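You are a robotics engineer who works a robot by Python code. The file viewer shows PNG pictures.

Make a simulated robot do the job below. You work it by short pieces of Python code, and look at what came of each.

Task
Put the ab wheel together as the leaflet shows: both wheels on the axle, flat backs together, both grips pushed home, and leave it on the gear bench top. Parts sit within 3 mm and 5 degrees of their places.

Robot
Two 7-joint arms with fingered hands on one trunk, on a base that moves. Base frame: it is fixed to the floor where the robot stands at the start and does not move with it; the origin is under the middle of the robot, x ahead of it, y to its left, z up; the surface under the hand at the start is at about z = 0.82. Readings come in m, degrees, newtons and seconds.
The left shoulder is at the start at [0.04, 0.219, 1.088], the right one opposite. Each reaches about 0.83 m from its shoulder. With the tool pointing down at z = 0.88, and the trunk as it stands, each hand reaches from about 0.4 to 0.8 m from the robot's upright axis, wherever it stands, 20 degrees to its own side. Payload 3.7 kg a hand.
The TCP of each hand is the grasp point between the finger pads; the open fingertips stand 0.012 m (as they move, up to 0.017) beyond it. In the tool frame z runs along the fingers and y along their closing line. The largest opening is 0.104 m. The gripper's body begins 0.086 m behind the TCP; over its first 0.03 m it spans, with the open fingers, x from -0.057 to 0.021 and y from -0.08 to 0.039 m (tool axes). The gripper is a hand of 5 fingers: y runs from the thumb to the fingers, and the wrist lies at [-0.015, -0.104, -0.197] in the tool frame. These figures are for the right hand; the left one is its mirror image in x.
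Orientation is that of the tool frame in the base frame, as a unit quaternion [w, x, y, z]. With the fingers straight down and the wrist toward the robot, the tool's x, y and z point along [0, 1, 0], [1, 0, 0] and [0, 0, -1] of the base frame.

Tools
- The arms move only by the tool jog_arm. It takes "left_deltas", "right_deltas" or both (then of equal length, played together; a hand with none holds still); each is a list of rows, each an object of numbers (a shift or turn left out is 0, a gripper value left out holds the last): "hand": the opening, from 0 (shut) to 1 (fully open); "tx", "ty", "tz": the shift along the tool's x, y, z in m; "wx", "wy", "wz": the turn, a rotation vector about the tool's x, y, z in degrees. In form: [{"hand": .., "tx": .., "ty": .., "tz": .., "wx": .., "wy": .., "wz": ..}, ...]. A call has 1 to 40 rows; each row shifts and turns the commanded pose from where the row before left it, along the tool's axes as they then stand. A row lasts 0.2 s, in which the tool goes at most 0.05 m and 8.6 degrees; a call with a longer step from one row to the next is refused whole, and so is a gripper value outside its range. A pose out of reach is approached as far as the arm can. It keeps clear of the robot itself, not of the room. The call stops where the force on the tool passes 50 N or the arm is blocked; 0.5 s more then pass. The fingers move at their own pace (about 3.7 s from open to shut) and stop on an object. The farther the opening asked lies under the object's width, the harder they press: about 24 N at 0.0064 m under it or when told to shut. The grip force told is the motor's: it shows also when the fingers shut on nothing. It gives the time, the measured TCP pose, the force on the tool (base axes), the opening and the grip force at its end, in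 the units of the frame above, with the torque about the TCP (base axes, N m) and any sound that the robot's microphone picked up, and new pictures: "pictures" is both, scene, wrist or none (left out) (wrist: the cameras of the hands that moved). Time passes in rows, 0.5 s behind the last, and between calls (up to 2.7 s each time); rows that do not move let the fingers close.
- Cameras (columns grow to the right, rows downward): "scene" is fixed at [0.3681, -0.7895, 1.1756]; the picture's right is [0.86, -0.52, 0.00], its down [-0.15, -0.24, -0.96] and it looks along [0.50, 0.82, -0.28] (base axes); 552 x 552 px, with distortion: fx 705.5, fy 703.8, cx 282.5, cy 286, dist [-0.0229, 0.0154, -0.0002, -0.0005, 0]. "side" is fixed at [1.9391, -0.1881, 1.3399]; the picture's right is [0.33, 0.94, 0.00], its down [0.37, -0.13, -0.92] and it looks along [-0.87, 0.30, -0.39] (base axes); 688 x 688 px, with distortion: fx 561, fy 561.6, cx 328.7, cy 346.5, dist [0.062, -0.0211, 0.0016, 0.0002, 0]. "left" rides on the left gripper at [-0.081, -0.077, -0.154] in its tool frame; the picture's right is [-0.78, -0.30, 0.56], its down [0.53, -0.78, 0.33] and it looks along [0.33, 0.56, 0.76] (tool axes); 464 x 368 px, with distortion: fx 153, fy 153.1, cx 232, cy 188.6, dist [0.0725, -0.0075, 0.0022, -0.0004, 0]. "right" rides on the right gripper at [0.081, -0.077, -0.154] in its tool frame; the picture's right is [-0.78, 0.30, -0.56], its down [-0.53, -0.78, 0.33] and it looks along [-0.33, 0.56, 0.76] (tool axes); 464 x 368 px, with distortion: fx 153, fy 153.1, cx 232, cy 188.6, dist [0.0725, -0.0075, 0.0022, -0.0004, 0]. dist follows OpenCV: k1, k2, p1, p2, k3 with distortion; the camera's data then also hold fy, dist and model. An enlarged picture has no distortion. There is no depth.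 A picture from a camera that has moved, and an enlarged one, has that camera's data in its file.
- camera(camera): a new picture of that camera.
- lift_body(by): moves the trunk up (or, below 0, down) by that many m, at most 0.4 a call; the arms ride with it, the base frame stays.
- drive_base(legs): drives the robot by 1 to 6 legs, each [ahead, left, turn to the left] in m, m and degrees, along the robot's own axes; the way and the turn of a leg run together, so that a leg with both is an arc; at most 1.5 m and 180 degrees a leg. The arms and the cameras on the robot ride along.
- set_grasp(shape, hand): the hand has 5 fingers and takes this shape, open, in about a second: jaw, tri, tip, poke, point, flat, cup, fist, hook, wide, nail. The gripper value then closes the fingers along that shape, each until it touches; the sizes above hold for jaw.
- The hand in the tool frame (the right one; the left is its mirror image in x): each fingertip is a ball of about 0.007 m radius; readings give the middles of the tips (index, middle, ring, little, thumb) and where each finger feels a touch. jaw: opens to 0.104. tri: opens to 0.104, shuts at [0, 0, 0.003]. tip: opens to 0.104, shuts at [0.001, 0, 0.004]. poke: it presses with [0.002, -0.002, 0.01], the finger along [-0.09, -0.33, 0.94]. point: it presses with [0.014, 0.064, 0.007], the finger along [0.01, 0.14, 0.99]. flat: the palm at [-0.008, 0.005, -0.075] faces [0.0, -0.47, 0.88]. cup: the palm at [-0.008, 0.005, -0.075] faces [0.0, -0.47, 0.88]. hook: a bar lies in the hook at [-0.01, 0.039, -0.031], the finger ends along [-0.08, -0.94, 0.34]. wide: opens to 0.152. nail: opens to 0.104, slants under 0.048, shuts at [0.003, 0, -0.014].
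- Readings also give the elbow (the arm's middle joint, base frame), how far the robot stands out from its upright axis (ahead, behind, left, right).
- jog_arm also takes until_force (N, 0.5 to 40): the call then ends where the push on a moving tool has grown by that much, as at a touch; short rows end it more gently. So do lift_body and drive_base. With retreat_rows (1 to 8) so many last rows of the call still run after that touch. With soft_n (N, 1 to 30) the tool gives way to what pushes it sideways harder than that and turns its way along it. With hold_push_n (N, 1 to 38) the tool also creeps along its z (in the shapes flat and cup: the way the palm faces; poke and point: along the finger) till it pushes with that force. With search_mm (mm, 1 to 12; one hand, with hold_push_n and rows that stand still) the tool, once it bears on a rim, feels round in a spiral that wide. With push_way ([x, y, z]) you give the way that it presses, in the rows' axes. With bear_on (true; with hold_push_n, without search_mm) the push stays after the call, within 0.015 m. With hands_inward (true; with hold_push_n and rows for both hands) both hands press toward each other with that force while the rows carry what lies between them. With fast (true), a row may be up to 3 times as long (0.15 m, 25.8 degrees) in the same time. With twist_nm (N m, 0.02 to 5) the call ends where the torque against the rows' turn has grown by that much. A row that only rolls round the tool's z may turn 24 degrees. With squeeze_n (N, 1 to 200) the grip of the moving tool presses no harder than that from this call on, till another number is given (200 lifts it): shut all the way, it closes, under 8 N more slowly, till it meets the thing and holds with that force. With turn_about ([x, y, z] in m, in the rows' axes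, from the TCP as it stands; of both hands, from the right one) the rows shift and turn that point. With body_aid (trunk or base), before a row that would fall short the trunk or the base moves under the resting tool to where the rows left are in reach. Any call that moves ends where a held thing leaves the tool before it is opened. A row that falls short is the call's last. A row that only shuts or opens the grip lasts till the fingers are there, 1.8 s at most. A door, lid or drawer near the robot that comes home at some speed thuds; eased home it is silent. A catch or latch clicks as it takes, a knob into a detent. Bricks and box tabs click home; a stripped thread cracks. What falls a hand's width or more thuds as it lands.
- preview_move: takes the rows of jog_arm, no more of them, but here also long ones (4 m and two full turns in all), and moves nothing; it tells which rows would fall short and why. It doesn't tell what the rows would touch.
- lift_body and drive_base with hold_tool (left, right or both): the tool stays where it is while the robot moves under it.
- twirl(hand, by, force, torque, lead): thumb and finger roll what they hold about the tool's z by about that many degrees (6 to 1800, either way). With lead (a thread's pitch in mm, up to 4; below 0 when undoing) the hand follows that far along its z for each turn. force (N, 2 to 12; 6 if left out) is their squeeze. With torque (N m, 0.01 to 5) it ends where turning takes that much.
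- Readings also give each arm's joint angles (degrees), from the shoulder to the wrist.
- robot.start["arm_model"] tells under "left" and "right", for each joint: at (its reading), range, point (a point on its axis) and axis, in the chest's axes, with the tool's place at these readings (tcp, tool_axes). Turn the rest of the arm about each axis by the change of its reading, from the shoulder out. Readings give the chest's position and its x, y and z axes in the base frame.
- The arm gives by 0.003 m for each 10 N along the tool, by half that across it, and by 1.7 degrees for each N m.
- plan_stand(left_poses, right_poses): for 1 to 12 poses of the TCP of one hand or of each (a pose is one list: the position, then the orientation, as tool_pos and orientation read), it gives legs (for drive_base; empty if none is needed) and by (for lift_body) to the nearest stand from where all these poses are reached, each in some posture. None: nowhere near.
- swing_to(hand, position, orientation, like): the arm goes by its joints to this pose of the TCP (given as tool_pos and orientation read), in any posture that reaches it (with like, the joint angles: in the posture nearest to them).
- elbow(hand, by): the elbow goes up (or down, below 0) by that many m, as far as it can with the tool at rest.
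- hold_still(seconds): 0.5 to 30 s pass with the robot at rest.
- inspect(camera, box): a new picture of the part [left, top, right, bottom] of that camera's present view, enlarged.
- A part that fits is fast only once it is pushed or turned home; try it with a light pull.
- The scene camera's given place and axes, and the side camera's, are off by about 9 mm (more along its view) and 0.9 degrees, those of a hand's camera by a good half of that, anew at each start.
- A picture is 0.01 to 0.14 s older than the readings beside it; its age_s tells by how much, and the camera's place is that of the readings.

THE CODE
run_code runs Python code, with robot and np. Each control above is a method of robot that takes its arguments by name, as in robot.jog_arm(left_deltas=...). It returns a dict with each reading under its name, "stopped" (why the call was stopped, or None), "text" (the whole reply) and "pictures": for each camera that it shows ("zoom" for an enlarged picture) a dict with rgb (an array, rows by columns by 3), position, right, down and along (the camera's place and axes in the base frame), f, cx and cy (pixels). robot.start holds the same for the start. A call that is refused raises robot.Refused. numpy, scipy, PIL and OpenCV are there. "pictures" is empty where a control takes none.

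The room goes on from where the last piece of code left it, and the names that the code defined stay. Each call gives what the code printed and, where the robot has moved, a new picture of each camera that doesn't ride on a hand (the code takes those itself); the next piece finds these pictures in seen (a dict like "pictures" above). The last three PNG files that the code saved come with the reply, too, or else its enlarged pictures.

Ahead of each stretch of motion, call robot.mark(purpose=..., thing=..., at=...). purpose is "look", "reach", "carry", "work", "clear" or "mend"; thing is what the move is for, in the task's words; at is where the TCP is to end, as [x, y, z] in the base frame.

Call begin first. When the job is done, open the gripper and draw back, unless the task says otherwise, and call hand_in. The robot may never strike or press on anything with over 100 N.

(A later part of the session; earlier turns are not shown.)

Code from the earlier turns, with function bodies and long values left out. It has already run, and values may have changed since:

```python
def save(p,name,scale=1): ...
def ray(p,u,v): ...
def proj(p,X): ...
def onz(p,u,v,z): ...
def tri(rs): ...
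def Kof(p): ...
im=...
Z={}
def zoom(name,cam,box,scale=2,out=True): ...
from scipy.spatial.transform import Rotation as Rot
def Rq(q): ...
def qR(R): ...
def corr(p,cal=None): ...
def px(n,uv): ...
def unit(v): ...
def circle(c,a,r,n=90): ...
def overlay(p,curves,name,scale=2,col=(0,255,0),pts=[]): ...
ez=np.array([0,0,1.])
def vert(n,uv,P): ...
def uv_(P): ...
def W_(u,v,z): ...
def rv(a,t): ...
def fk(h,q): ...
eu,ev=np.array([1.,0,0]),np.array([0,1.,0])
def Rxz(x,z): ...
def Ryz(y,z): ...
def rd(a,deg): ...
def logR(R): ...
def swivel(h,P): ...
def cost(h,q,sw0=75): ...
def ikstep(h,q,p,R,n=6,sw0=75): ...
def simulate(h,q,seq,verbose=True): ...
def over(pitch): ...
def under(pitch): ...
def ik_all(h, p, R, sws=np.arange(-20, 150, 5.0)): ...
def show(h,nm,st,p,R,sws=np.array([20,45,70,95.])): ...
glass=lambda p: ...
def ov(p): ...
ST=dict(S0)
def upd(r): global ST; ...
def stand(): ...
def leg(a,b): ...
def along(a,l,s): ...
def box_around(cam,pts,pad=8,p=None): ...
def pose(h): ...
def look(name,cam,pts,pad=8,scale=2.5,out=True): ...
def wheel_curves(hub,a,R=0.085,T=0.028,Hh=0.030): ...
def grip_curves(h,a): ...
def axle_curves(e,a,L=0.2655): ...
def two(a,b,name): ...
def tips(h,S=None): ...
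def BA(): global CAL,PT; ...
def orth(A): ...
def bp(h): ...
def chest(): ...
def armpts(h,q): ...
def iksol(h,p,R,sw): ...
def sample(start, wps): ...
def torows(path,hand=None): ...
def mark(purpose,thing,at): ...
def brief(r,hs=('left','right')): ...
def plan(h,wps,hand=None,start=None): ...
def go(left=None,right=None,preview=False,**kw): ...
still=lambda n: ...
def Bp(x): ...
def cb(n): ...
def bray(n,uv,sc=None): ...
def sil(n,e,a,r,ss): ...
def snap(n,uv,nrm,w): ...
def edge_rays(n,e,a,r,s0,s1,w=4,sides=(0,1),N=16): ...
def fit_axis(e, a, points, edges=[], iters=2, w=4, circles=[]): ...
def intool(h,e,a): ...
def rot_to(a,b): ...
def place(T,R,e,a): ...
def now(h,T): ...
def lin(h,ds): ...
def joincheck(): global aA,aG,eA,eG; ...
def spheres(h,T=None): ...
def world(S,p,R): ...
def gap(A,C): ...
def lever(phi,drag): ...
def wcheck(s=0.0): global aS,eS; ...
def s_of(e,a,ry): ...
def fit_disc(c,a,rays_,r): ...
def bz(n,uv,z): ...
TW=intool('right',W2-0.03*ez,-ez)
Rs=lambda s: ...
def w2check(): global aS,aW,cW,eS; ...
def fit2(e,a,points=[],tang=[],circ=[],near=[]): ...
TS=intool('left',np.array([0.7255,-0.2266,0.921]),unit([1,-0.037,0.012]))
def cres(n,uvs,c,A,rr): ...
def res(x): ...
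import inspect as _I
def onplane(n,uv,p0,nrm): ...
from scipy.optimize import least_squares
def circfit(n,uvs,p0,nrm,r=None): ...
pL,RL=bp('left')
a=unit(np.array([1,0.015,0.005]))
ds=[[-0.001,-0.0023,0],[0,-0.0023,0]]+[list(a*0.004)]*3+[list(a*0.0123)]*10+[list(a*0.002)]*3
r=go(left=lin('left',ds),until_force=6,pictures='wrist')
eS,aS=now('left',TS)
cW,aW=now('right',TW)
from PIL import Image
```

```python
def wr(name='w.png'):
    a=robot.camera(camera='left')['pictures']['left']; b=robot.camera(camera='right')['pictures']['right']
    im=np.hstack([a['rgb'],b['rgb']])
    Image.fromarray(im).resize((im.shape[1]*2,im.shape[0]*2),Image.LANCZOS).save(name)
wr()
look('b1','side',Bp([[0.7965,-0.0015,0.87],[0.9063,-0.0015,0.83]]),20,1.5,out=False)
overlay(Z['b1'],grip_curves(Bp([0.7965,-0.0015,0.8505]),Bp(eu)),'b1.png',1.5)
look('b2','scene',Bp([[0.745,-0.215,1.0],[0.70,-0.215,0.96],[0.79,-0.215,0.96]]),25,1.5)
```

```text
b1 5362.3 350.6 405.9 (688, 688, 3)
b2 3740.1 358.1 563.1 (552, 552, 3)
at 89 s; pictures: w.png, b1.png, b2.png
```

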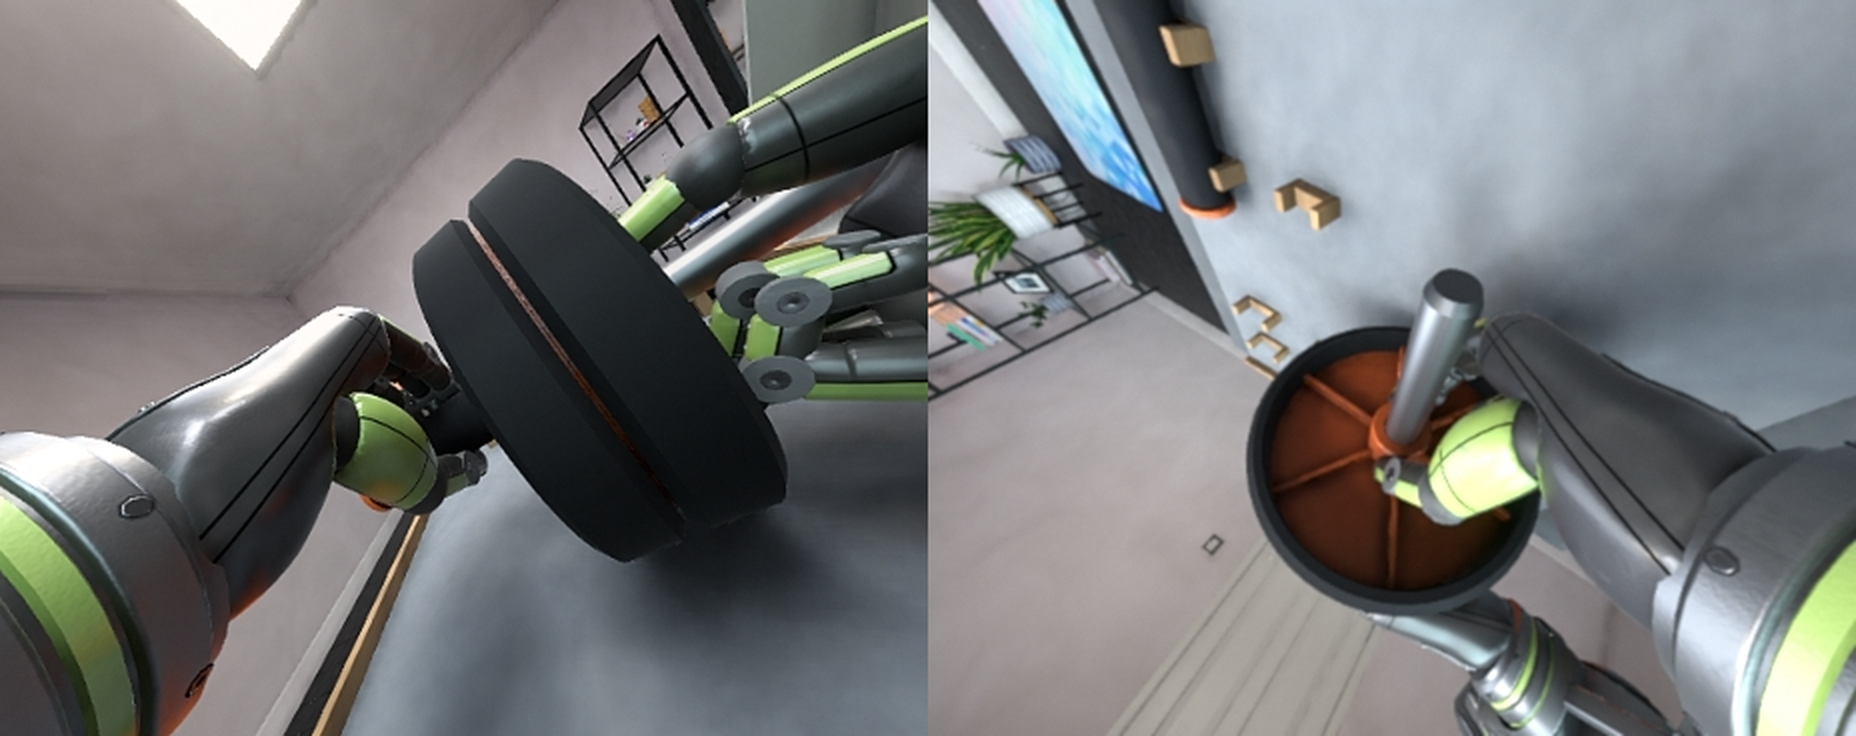

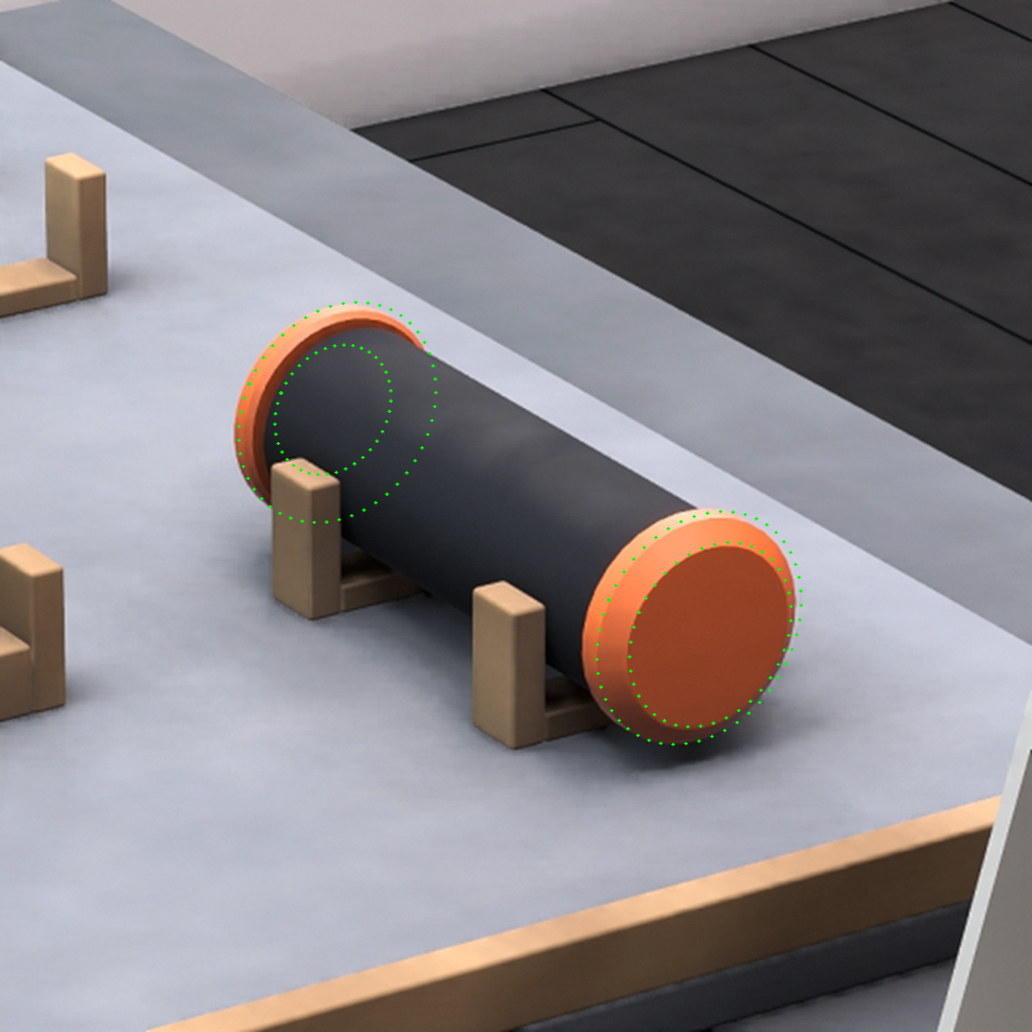

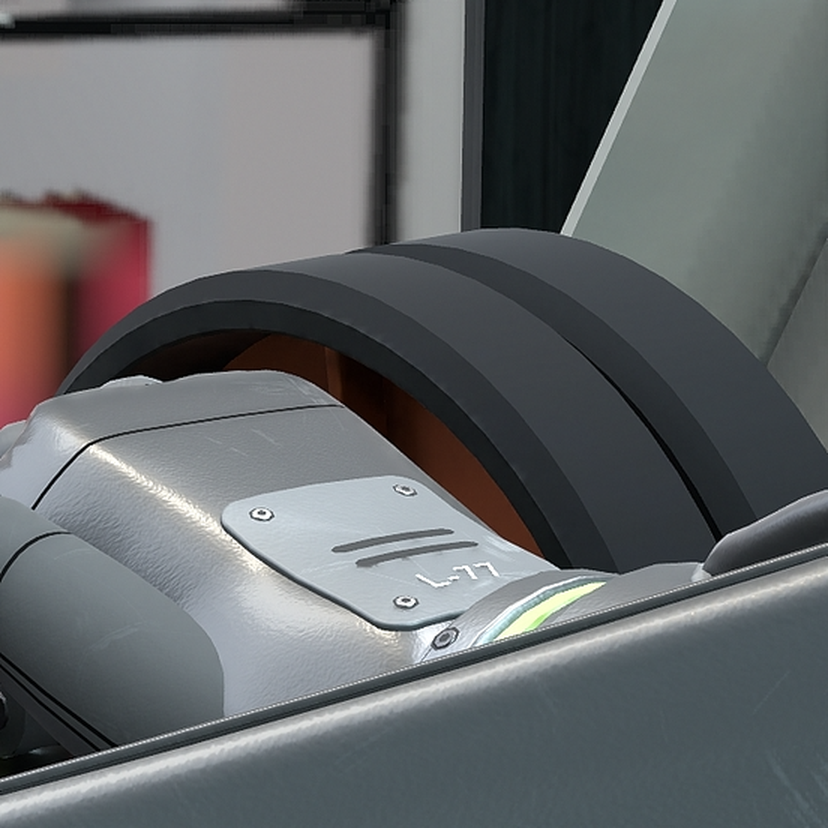

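```python
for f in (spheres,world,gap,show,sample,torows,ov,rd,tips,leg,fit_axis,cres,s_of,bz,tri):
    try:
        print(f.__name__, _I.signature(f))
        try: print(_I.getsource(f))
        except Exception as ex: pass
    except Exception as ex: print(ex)
pR,RR=bp('right')
print(np.degrees(np.linalg.norm(logR(ov(6)@RR.T))) if np.linalg.norm(logR(ov(6)@RR.T))<4 else logR(ov(6)@RR.T))
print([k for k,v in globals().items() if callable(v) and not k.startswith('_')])
```

```text
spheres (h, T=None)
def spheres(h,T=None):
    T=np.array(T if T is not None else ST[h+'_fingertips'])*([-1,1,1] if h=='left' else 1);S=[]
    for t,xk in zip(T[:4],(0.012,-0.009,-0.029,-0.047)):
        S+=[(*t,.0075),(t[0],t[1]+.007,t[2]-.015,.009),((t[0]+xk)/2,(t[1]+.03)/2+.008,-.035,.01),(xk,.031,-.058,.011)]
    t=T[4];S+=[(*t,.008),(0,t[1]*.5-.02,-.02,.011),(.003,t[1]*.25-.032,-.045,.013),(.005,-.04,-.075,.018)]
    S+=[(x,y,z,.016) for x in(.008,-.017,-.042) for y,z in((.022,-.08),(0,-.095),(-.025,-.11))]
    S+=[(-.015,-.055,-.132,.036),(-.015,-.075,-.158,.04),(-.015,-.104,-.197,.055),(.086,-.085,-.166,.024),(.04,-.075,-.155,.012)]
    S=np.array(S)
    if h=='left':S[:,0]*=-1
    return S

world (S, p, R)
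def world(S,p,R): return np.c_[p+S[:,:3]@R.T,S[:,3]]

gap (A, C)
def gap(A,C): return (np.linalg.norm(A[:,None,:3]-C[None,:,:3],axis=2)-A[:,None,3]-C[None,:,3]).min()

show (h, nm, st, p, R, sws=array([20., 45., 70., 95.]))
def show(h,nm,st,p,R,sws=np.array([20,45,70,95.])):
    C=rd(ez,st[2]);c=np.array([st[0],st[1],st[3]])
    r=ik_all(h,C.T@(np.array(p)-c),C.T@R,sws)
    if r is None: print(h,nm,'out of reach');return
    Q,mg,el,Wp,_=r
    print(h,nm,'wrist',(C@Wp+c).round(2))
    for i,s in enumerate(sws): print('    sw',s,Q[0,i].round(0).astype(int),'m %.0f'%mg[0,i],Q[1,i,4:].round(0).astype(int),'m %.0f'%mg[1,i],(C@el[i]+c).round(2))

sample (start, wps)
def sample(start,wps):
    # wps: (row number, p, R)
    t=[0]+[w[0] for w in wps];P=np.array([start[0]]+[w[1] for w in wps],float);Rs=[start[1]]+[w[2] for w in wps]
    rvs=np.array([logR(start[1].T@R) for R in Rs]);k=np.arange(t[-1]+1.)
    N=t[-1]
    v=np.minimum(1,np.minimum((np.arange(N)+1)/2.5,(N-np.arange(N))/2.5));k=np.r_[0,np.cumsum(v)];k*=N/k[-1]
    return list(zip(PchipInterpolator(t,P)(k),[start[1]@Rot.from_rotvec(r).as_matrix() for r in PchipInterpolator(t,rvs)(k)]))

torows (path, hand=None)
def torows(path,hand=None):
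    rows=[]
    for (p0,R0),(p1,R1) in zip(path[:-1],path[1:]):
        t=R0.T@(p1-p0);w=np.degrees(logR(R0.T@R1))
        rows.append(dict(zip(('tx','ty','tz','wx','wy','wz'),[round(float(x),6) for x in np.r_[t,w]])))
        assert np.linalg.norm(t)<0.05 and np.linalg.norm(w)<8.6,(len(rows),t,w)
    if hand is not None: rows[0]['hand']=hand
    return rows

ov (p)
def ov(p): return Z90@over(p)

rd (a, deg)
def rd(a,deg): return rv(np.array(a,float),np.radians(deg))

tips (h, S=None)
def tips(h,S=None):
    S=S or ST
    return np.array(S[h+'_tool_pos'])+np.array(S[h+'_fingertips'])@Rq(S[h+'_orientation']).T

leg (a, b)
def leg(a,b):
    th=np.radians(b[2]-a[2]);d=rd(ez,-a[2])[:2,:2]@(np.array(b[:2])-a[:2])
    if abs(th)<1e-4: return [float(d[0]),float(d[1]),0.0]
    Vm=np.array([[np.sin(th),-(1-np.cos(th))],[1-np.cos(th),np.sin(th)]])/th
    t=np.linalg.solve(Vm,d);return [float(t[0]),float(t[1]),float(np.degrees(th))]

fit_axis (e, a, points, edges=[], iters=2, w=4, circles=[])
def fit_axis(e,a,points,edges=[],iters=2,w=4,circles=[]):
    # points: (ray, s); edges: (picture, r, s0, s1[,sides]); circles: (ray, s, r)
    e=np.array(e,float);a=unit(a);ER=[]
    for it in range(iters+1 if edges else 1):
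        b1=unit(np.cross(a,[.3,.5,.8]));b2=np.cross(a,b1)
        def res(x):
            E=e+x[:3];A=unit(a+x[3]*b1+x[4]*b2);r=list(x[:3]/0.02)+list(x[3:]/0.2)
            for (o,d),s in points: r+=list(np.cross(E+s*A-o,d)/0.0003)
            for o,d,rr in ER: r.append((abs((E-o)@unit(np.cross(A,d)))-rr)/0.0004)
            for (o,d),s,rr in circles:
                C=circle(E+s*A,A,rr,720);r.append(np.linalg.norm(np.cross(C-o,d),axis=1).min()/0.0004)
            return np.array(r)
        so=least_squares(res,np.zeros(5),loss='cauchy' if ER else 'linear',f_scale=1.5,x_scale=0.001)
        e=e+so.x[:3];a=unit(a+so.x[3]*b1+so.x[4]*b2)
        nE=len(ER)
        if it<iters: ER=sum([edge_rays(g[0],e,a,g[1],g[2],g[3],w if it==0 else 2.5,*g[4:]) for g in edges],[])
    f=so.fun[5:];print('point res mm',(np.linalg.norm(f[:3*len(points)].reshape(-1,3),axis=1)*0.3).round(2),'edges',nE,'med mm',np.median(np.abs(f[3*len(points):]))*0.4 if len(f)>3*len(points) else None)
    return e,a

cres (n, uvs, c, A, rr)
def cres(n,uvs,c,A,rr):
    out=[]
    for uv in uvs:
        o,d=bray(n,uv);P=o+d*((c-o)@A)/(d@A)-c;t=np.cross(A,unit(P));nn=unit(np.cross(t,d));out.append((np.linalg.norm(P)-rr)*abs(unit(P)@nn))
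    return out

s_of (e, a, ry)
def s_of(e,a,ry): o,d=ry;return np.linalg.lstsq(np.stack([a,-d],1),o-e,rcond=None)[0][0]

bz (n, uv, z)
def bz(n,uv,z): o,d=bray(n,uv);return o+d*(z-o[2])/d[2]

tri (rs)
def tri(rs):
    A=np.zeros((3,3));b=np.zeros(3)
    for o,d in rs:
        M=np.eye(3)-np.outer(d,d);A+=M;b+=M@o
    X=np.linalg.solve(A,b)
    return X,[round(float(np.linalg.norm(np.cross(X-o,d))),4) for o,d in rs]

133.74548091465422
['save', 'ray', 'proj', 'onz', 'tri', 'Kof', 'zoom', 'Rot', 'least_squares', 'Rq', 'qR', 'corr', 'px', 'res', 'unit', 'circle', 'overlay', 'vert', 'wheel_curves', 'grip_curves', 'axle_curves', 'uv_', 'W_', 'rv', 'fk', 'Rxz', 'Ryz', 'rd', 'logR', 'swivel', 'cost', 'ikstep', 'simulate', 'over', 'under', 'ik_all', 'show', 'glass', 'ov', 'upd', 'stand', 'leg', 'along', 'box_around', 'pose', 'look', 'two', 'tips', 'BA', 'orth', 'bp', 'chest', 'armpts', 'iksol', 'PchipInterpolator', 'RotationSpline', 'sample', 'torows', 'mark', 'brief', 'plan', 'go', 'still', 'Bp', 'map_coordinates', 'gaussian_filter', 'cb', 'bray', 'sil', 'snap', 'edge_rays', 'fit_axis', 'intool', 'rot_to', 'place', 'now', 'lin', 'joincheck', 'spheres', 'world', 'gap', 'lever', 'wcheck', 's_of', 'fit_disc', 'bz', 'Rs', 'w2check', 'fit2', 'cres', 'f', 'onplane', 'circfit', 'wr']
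at 89 s; pictures: none, as the robot has not moved
```

```python
st=list(stand()[:3])+[ST['chest_position'][2] if 'chest_position' in ST else 1.0867]
print(stand())
for pit in (6,15,25,35):
    show('right','pick %d'%pit,st,[0.84,-0.0016,0.847],ov(pit))
for pit in (0,10,20):
    show('right','join0 %d'%pit,st,[0.93,-0.216,0.913],ov(pit))
    show('right','join1 %d'%pit,st,[0.82,-0.216,0.913],ov(pit))
```

```text
[ 0.795  -0.7365 90.3229]
right pick 6 wrist [ 0.86 -0.13  1.03]
    sw 20.0 [ 69  -9 -25  33   4 -61  24] m 14 [-176   61 -156] m -12 [ 0.96 -0.4   1.  ]
    sw 45.0 [ 74  -3 -48  33  24 -59  32] m 20 [-156   59 -148] m 8 [ 0.98 -0.39  1.01]
    sw 70.0 [ 79   0 -72  33  44 -55  40] m 23 [-136   55 -140] m 23 [ 0.99 -0.38  1.04]
    sw 95.0 [ 86   1 -96  33  64 -49  45] m 24 [-116   49 -135] m 24 [ 1.   -0.38  1.06]
right pick 15 wrist [ 0.86 -0.15  1.01]
    sw 20.0 [ 60  -6 -26  49  -2 -59  28] m 17 [ 178   59 -152] m -14 [ 0.97 -0.42  0.95]
    sw 45.0 [ 66   2 -49  49  14 -58  41] m 25 [-166   58 -139] m -2 [ 1.01 -0.4   0.97]
    sw 70.0 [ 75   7 -73  49  30 -54  53] m 30 [-150   54 -127] m 14 [ 1.03 -0.39  1.01]
    sw 95.0 [ 85   7 -97  49  46 -47  63] m 30 [-134   47 -117] m 30 [ 1.03 -0.38  1.06]
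right pick 25 wrist [ 0.86 -0.18  0.98]
    sw 20.0 [ 53  -4 -28  58 -10 -53  34] m 19 [ 170   53 -146] m -6 [ 0.98 -0.44  0.91]
    sw 45.0 [ 60   5 -50  58   2 -54  49] m 28 [-178   54 -131] m -14 [ 1.02 -0.42  0.94]
    sw 70.0 [ 71  10 -74  58  14 -52  65] m 33 [-166   52 -115] m -2 [ 1.05 -0.4   0.99]
    sw 95.0 [ 82  11 -98  58  26 -48  80] m 34 [-154   48 -100] m 10 [ 1.05 -0.39  1.04]
right pick 35 wrist [ 0.86 -0.2   0.95]
    sw 20.0 [ 47  -3 -29  63 -21 -45  41] m 20 [ 159   45 -139] m 5 [ 0.99 -0.45  0.89]
    sw 45.0 [ 55   7 -51  63 -12 -48  59] m 30 [ 168   48 -121] m -4 [ 1.03 -0.43  0.92]
    sw 70.0 [ 67  13 -75  63  -3 -50  77] m 36 [ 177   50 -103] m -13 [ 1.06 -0.41  0.97]
    sw 95.0 [ 79  13 -99  63   7 -50  95] m 36 [-173   50  -85] m -9 [ 1.06 -0.39  1.03]
right join0 0 wrist [ 0.94 -0.32  1.11]
    sw 20.0 [  45    9  -20  110   12 -114   24] m 1 [-168  114 -156] m -4 [ 1.05 -0.46  0.88]
    sw 45.0 [  55   26  -39  110   32 -106   45] m 9 [-148  106 -135] m 9 [ 1.14 -0.45  0.93]
    sw 70.0 [ 73  38 -64 110  48 -92  61] m 23 [-132   92 -119] m 23 [ 1.19 -0.45  1.02]
    sw 95.0 [ 98  42 -96 110  60 -75  73] m 34 [-120   75 -107] m 34 [ 1.21 -0.45  1.12]
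right join1 0 wrist [ 0.84 -0.32  1.11]
    sw 20.0 [  48   -4  -31  101    3 -113   32] m 2 [-177  113 -148] m -13 [ 0.98 -0.45  0.89]
    sw 45.0 [  60   11  -48  101   25 -108   53] m 7 [-155  108 -127] m 7 [ 1.06 -0.42  0.94]
    sw 70.0 [ 77  20 -69 101  44 -97  69] m 18 [-136   97 -111] m 18 [ 1.1  -0.4   1.02]
    sw 95.0 [ 96  23 -94 101  59 -81  82] m 34 [-121   81  -98] m 34 [ 1.12 -0.4   1.12]
right join0 10 wrist [ 0.94 -0.35  1.09]
    sw 20.0 [  39   10  -21  117    6 -106   24] m 9 [-174  106 -156] m -10 [ 1.06 -0.49  0.85]
    sw 45.0 [  49   28  -38  117   23 -101   46] m 14 [-157  101 -134] m 7 [ 1.15 -0.47  0.91]
    sw 70.0 [ 68  41 -64 117  37 -90  65] m 25 [-143   90 -115] m 21 [ 1.21 -0.46  1.  ]
    sw 95.0 [ 96  44 -97 117  46 -75  82] m 27 [-134   75  -98] m 27 [ 1.22 -0.46  1.11]
right join1 10 wrist [ 0.84 -0.35  1.09]
    sw 20.0 [  43   -3  -33  109   -5 -107   32] m 8 [ 175  107 -148] m -11 [ 0.99 -0.47  0.87]
    sw 45.0 [  56   12  -50  109   15 -105   53] m 10 [-165  105 -127] m -1 [ 1.06 -0.43  0.92]
    sw 70.0 [ 73  22 -71 109  32 -97  73] m 18 [-148   97 -107] m 16 [ 1.11 -0.41  1.01]
    sw 95.0 [ 94  24 -95 109  46 -83  89] m 32 [-134   83  -91] m 30 [ 1.12 -0.4   1.11]
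right join0 20 wrist [ 0.94 -0.38  1.06]
    sw 20.0 [ 32  11 -22 123   0 -96  24] m 19 [ 180   96 -156] m -16 [ 1.06 -0.52  0.83]
    sw 45.0 [ 43  29 -39 123  12 -94  47] m 21 [-168   94 -133] m -4 [ 1.16 -0.49  0.89]
    sw 70.0 [ 63  42 -64 123  23 -87  68] m 21 [-157   87 -112] m 7 [ 1.21 -0.47  0.99]
    sw 95.0 [ 93  46 -98 123  31 -77  89] m 21 [-149   77  -91] m 15 [ 1.23 -0.46  1.1 ]
right join1 20 wrist [ 0.84 -0.38  1.06]
    sw 20.0 [ 37  -1 -36 114 -13 -99  32] m 16 [ 167   99 -148] m -3 [ 1.   -0.49  0.84]
    sw 45.0 [  51   14  -52  114    3 -100   54] m 15 [-177  100 -126] m -13 [ 1.07 -0.45  0.9 ]
    sw 70.0 [ 70  23 -73 114  19 -96  76] m 19 [-161   96 -104] m 3 [ 1.12 -0.41  0.99]
    sw 95.0 [ 92  25 -97 114  32 -87  95] m 28 [-148   87  -85] m 16 [ 1.13 -0.4   1.09]
at 89 s; pictures: none, as the robot has not moved
```

```python
pL,RL=bp('left');pR,RR=bp('right')
print(np.array(ST['right_fingertips']).round(3))
ax0=np.array([0.7453,-0.2155,0.9134])
AX=np.array([[*(ax0+eu*s),0.010] for s in np.arange(0.03,0.128,0.004)]+[[*(ax0+eu*s),0.018] for s in (0.005,0.012)])
RIM=np.array([[*(ax0+eu*s+0.078*(np.cos(t)*ev+np.sin(t)*ez)),0.008] for s in (0.021,-0.021,0) for t in np.linspace(0,6.28,70)])
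Tt=np.array(ST['right_fingertips']);Tt[:2,1]=0.034;Tt[4,1]=-0.034
Stri=spheres('right',Tt)
def jawT(w):
    T0=np.array([[0.006,0.007,0.004],[-0.011,0.007,0.004],[-0.027,0.008,0],[-0.042,0.01,-0.012],[0,-0.008,0.003]]);T1=np.array([[0.006,0.059,0.003],[-0.011,0.059,0.004],[-0.028,0.06,0],[-0.043,0.057,-0.019],[0,-0.06,0.002]])
    return T0+(T1-T0)*w
SL=world(spheres('left'),pL-0.005*ez,RL)
p0=pR-0.005*ez
def slerp(R0,R1,t): return R0@Rot.from_rotvec(logR(R0.T@R1)*t).as_matrix()
Rg=ov(6)
wA=[(3,p0+[0.030,-0.018,0],RR),(7,p0+[0.075,-0.075,0.015],slerp(RR,Rg,0.10))]
pathA=sample((p0,RR),wA)
wB=[(5,np.array([0.872,-0.265,1.01]),slerp(RR,Rg,0.33)),(11,np.array([0.86,-0.14,1.01]),slerp(RR,Rg,0.62)),(16,np.array([0.843,-0.03,0.945]),slerp(RR,Rg,0.86)),(20,np.array([0.840,-0.006,0.895]),Rg)]
pathB=sample(pathA[-1],wB)
for nm,path in (('A',pathA),('B',pathB)):
    for i,(p,R) in enumerate(path):
        S=Stri if nm=='A' else spheres('right',jawT(max(0.55,1-i*0.054)))
        Wd=world(S,p,R)
        q=ik_all('right',chest()[1].T@(p-chest()[0]),chest()[1].T@R,np.array([50.,70,90]))
        print(nm,i,p.round(3),'axle %.3f rim %.3f left %.3f zmin %.3f umax(v>-.13) %.3f'%(gap(Wd,AX),gap(Wd,RIM),gap(Wd,SL),(Wd[:,2]-Wd[:,3]).min(),max([0]+[w[0]+w[3] for w in Wd if w[1]+w[3]>-0.13])),q[1][1].round(0))
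rowsA=torows(pathA);rowsB=torows(pathB,0.55)
go(right=lin('right',[[0,0,-0.005]])+rowsA+rowsB+[{'tz':0.048}],preview=True)
```

```text
[[ 0.008  0.021  0.004]
 [-0.008  0.02   0.003]
 [-0.026 -0.005 -0.067]
 [-0.037 -0.006 -0.071]
 [ 0.001 -0.022  0.002]]
A 0 [ 0.768 -0.218  0.913] axle 0.009 rim 0.005 left 0.066 zmin 0.856 umax(v>-.13) 0.000 [32. 32. 26.]
A 1 [ 0.773 -0.22   0.913] axle 0.011 rim 0.007 left 0.070 zmin 0.856 umax(v>-.13) 0.000 [31. 31. 26.]
A 2 [ 0.784 -0.225  0.913] axle 0.015 rim 0.013 left 0.080 zmin 0.856 umax(v>-.13) 0.000 [29. 29. 26.]
A 3 [ 0.797 -0.235  0.913] axle 0.014 rim 0.024 left 0.093 zmin 0.856 umax(v>-.13) 0.000 [27. 27. 26.]
A 4 [ 0.811 -0.248  0.915] axle 0.016 rim 0.034 left 0.107 zmin 0.857 umax(v>-.13) 0.000 [24. 24. 24.]
A 5 [ 0.825 -0.266  0.92 ] axle 0.023 rim 0.040 left 0.107 zmin 0.863 umax(v>-.13) 0.000 [20. 20. 20.]
A 6 [ 0.837 -0.283  0.925] axle 0.035 rim 0.050 left 0.098 zmin 0.869 umax(v>-.13) 0.000 [16. 16. 16.]
A 7 [ 0.843 -0.293  0.928] axle 0.042 rim 0.058 left 0.094 zmin 0.873 umax(v>-.13) 0.000 [14. 14. 14.]
B 0 [ 0.843 -0.293  0.928] axle 0.047 rim 0.063 left 0.087 zmin 0.845 umax(v>-.13) 0.000 [14. 14. 14.]
B 1 [ 0.847 -0.293  0.938] axle 0.039 rim 0.067 left 0.091 zmin 0.858 umax(v>-.13) 0.000 [14. 14. 14.]
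B 2 [ 0.855 -0.29   0.959] axle 0.031 rim 0.078 left 0.101 zmin 0.882 umax(v>-.13) 0.000 [15. 15. 15.]
B 3 [ 0.863 -0.285  0.982] axle 0.032 rim 0.089 left 0.115 zmin 0.910 umax(v>-.13) 0.000 [17. 17. 17.]
B 4 [ 0.869 -0.278  1.   ] axle 0.043 rim 0.097 left 0.128 zmin 0.933 umax(v>-.13) 0.000 [21. 21. 21.]
B 5 [ 0.872 -0.269  1.009] axle 0.049 rim 0.098 left 0.136 zmin 0.948 umax(v>-.13) 0.000 [24. 24. 24.]
B 6 [ 0.872 -0.258  1.01 ] axle 0.048 rim 0.093 left 0.140 zmin 0.956 umax(v>-.13) 0.000 [25. 28. 28.]
B 7 [ 0.87 -0.24  1.01] axle 0.045 rim 0.085 left 0.149 zmin 0.961 umax(v>-.13) 0.000 [23. 33. 33.]
B 8 [ 0.868 -0.216  1.01 ] axle 0.047 rim 0.078 left 0.154 zmin 0.965 umax(v>-.13) 0.000 [21. 37. 39.]
B 9 [ 0.866 -0.19   1.01 ] axle 0.058 rim 0.074 left 0.154 zmin 0.969 umax(v>-.13) 0.000 [20. 35. 47.]
B 10 [ 0.863 -0.163  1.01 ] axle 0.079 rim 0.071 left 0.155 zmin 0.972 umax(v>-.13) 0.938 [20. 34. 48.]
B 11 [ 0.86  -0.138  1.01 ] axle 0.099 rim 0.071 left 0.159 zmin 0.976 umax(v>-.13) 0.963 [21. 33. 47.]
B 12 [ 0.856 -0.112  1.004] axle 0.103 rim 0.071 left 0.164 zmin 0.973 umax(v>-.13) 0.955 [23. 34. 46.]
B 13 [ 0.852 -0.084  0.989] axle 0.109 rim 0.072 left 0.170 zmin 0.963 umax(v>-.13) 0.976 [27. 36. 44.]
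B 14 [ 0.847 -0.057  0.971] axle 0.119 rim 0.076 left 0.178 zmin 0.950 umax(v>-.13) 0.960 [28. 37. 39.]
B 15 [ 0.844 -0.037  0.953] axle 0.130 rim 0.083 left 0.186 zmin 0.936 umax(v>-.13) 0.946 [25. 32. 34.]
B 16 [ 0.842 -0.025  0.938] axle 0.138 rim 0.089 left 0.186 zmin 0.924 umax(v>-.13) 0.935 [22. 30. 31.]
B 17 [ 0.841 -0.016  0.925] axle 0.142 rim 0.093 left 0.167 zmin 0.913 umax(v>-.13) 0.926 [19. 27. 29.]
B 18 [ 0.84  -0.009  0.911] axle 0.140 rim 0.089 left 0.149 zmin 0.898 umax(v>-.13) 0.918 [16. 26. 27.]
B 19 [ 0.84  -0.006  0.9  ] axle 0.129 rim 0.074 left 0.134 zmin 0.886 umax(v>-.13) 0.912 [14. 25. 26.]
B 20 [ 0.84  -0.006  0.895] axle 0.122 rim 0.065 left 0.126 zmin 0.881 umax(v>-.13) 0.910 [13. 25. 26.]
every row is in reach
right fingertips at the last pose, as now bent (base frame): [[0.803, 0.216, 0.845], [0.819, 0.22, 0.846], [0.843, 0.192, 0.912], [0.855, 0.193, 0.916], [0.82, 0.176, 0.842]]
at 89 s; pictures: scene, side
```

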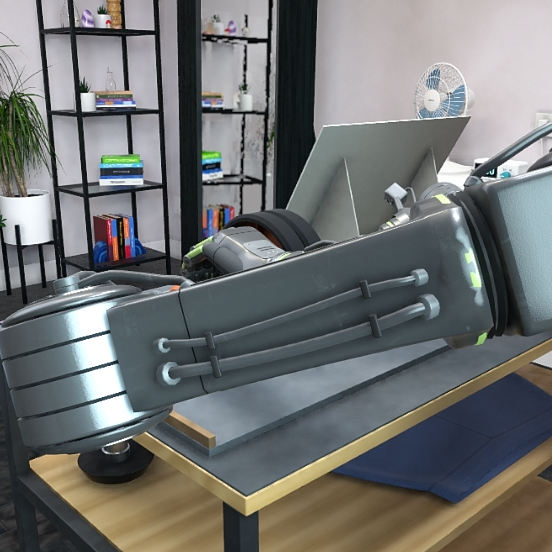

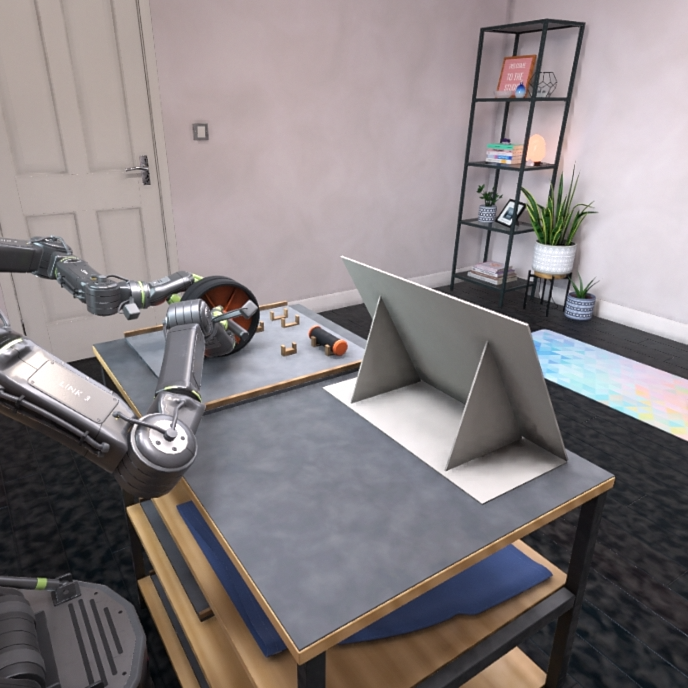

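```python
mark('carry','both wheels down onto the tray',pR-0.0055*ez)
r=go(left=lin('left',[[0,0,-0.003]]*2),right=lin('right',[[0,0,-0.00275]]*2))
print(now('left',TS),now('right',TW))
```

```text
t 89.8 stopped: None
  | left_touch: [[-0.0049, 0.0134, 0.0016], [0.0106, 0.012, 0.0009], [0.0269, 0.0119, -0.001], [0.0426, 0.0118, -0.0118], [0.0008, -0.0164, 0.0004]]
  | right_touch: [[0.0061, 0.0172, 0.0039], [-0.0064, 0.0173, 0.0037], -, -, [-0.0001, -0.0172, 0.0021]]
  | left joints allow a turn about the tool's z of: [90.0, -100.0]
  | right joints allow a turn about the tool's z of: [290.0, -30.0]
left p [ 0.6728 -0.2104  0.9103] x [-0.999  0.049  0.022] z [ 0.022  0.744 -0.668] 
   F [-3.1  0.8 -3.5] T [0.03 0.23 0.  ] w 0.0198 ff 23.6 q [66.6, 46.2, -91.2, 127.9, -19.8, -79.6, 92.1] el [ 0.362 -0.485  0.995]
right p [ 0.766  -0.2175  0.9145] x [0.465 0.859 0.216] z [-0.885  0.453  0.107] 
   F [ 2.7 -1.4  1.5] T [-0.02 -0.01  0.  ] w 0.0261 ff 23.7 q [45.4, 33.0, -53.5, 112.8, -131.0, 50.1, -4.7] el [ 1.172 -0.493  0.903]
chest [ 0.7949 -0.7347  1.0866]
(array([ 0.8785, -0.2177,  0.9144]), array([1.    , 0.0047, 0.0064])) (array([ 0.743 , -0.2151,  0.9137]), array([-1.    ,  0.0032, -0.0047]))
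at 90 s; pictures: scene, side
```

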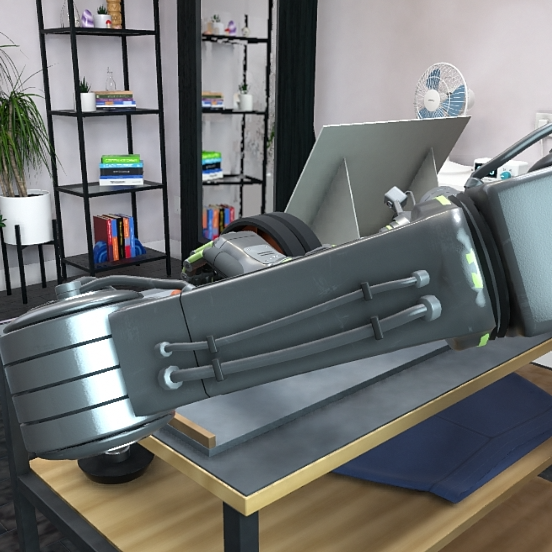

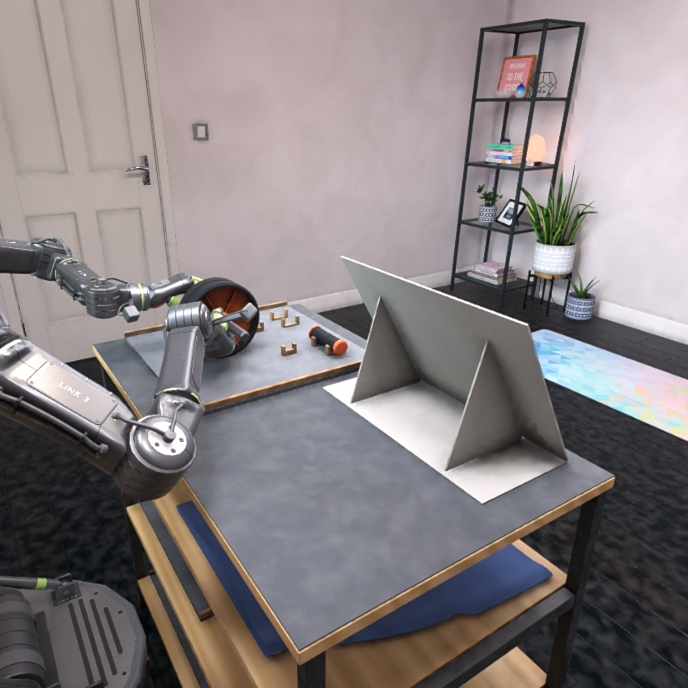

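```python
pR,RR=bp('right');p0=pR
wA=[(3,p0+[0.030,-0.018,0],RR),(7,p0+[0.077,-0.075,0.015],slerp(RR,Rg,0.10))]
mark('clear','second wheel',wA[-1][1])
r=go(right=[{'hand':0.52}]+plan('right',wA))
if r['stopped'] is None:
    mark('reach','second grip',[0.840,-0.0016,0.847])
    r=robot.set_grasp(shape='jaw',hand='right');upd(r)
    r=go(right=plan('right',wB,hand=0.55))
    look('a1','right',Bp([[0.79,-0.0015,0.83],[0.91,-0.0015,0.85],[0.84,-0.04,0.90],[0.84,0.04,0.90]]),12,2,out=False)
    overlay(Z['a1'],grip_curves(Bp([0.7965,-0.0015,0.8505]),Bp(eu)),'a1.png',2)
```

```text
t 93.5 stopped: None
  | left_touch: [[-0.0054, 0.0132, 0.001], [0.0102, 0.0121, 0.0006], [0.0267, 0.0103, -0.0019], [0.0429, 0.0113, -0.0117], [0.0, -0.0163, 0.0002]]
  | right joints allow a turn about the tool's z of: [360.0, -40.0]
left p [ 0.6735 -0.2098  0.909 ] x [-0.998  0.051  0.022] z [ 0.023  0.742 -0.67 ] 
   F [-0.7 -0.3 -3. ] T [0.08 0.2  0.01] w 0.0199 ff 24.2 q [66.6, 46.1, -91.2, 127.8, -19.6, -79.6, 92.1] el [ 0.364 -0.479  0.993]
right p [ 0.8451 -0.2929  0.9269] x [0.304 0.882 0.361] z [-0.942  0.334 -0.023] 
   F [ 0.7  0.2 -0.3] T [-0.02  0.01  0.01] w 0.0535 ff 0.1 q [44.0, 53.3, -50.7, 129.9, -120.3, 51.8, -14.5] el [ 1.259 -0.55   0.951]
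chest [ 0.7966 -0.7361  1.0882]
t 98.8 stopped: None
  | left_touch: [[-0.0069, 0.0125, 0.001], [0.0097, 0.0122, 0.0002], [0.0271, 0.0118, -0.0004], [0.0431, 0.0114, -0.0127], [-0.0001, -0.0158, 0.0006]]
  | right joints allow a turn about the tool's z of: [30.0, -20.0]
left p [ 0.6733 -0.2109  0.9089] x [-0.998  0.051  0.02 ] z [ 0.025  0.742 -0.67 ] 
   F [-0.3  0.1 -3.1] T [ 0.03  0.23 -0.01] w 0.02 ff 23.5 q [66.6, 46.1, -91.2, 128.1, -19.7, -79.8, 92.1] el [ 0.364 -0.479  0.993]
right p [ 0.8389 -0.0068  0.8941] x [-1.    -0.003 -0.003] z [ 0.003  0.101 -0.995] 
   F [-0.7  0.6 -0.2] T [0.01 0.01 0.05] w 0.0563 ff 0.0 q [86.7, 3.6, -82.2, 40.7, -126.4, 59.0, -135.9] el [ 1.012 -0.38   1.073]
chest [ 0.7949 -0.7336  1.0881]
a1 715.9 289.2 68.2 (374, 464, 3)
at 99 s; pictures: scene, side, a1.png
```

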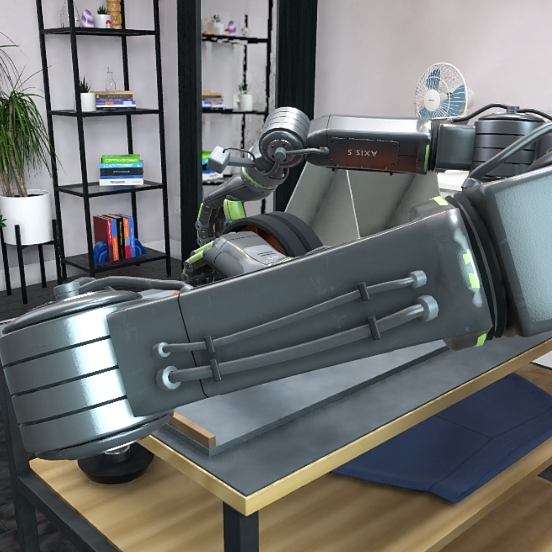

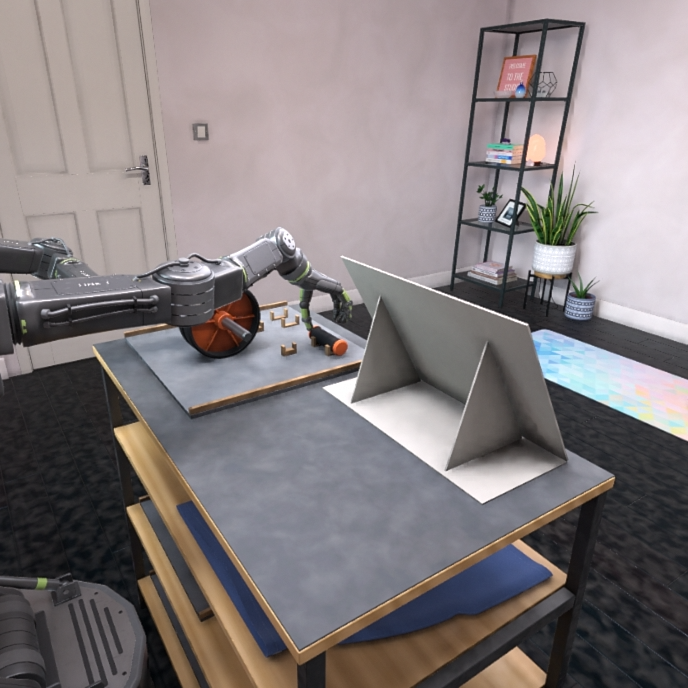

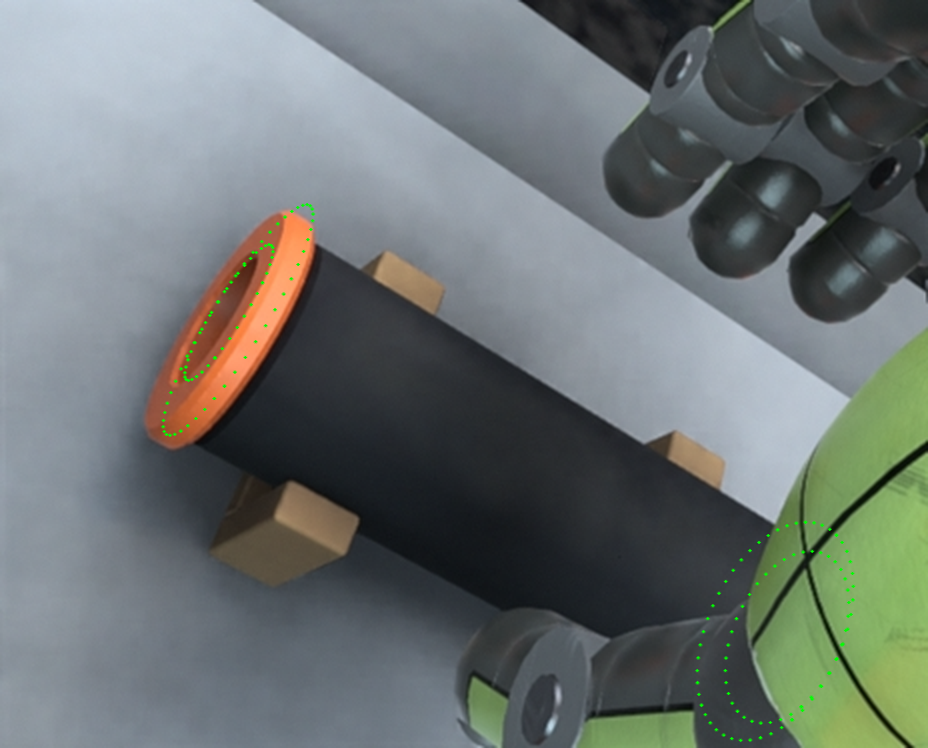

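```python
eS,aS=now('left',TS);print(eS,aS)
for n,c,pad,sc in (('s1','side',14,1.5),('s2','left',25,2),('s3','right',25,2)):
    try:
        look(n,c,Bp([eS,eS-0.11*aS]),pad,sc,out=False)
        overlay(Z[n],axle_curves(Bp(eS),Bp(-aS))[:1]+[circle(Bp(eS-0.104*aS),Bp(aS),0.0105,40),circle(Bp(eS-0.105*aS),Bp(aS),0.018,40)],n+'.png',sc)
    except Exception as ex: print(c,ex)
for uv in ((290,482),(359,519),(385,252),(444,285),(677,431),(725,461)):
    print(bz('a1',uv,0.8525).round(4))
```

```text
[ 0.8789 -0.2188  0.9134] [1.     0.002  0.0081]
s1 7764.2 1665.9 586.1 (688, 688, 3)
s2 412.5 -108.0 372.6 (374, 464, 3)
s3 167.9 223.7 192.1 (374, 464, 3)
[ 0.8145 -0.0207  0.8525]
[ 0.826  -0.0206  0.8525]
[0.8143 0.02   0.8525]
[0.8255 0.0206 0.8525]
[0.8749 0.0205 0.8525]
[0.8859 0.0205 0.8525]
at 99 s; pictures: s1.png, s2.png, s3.png
```

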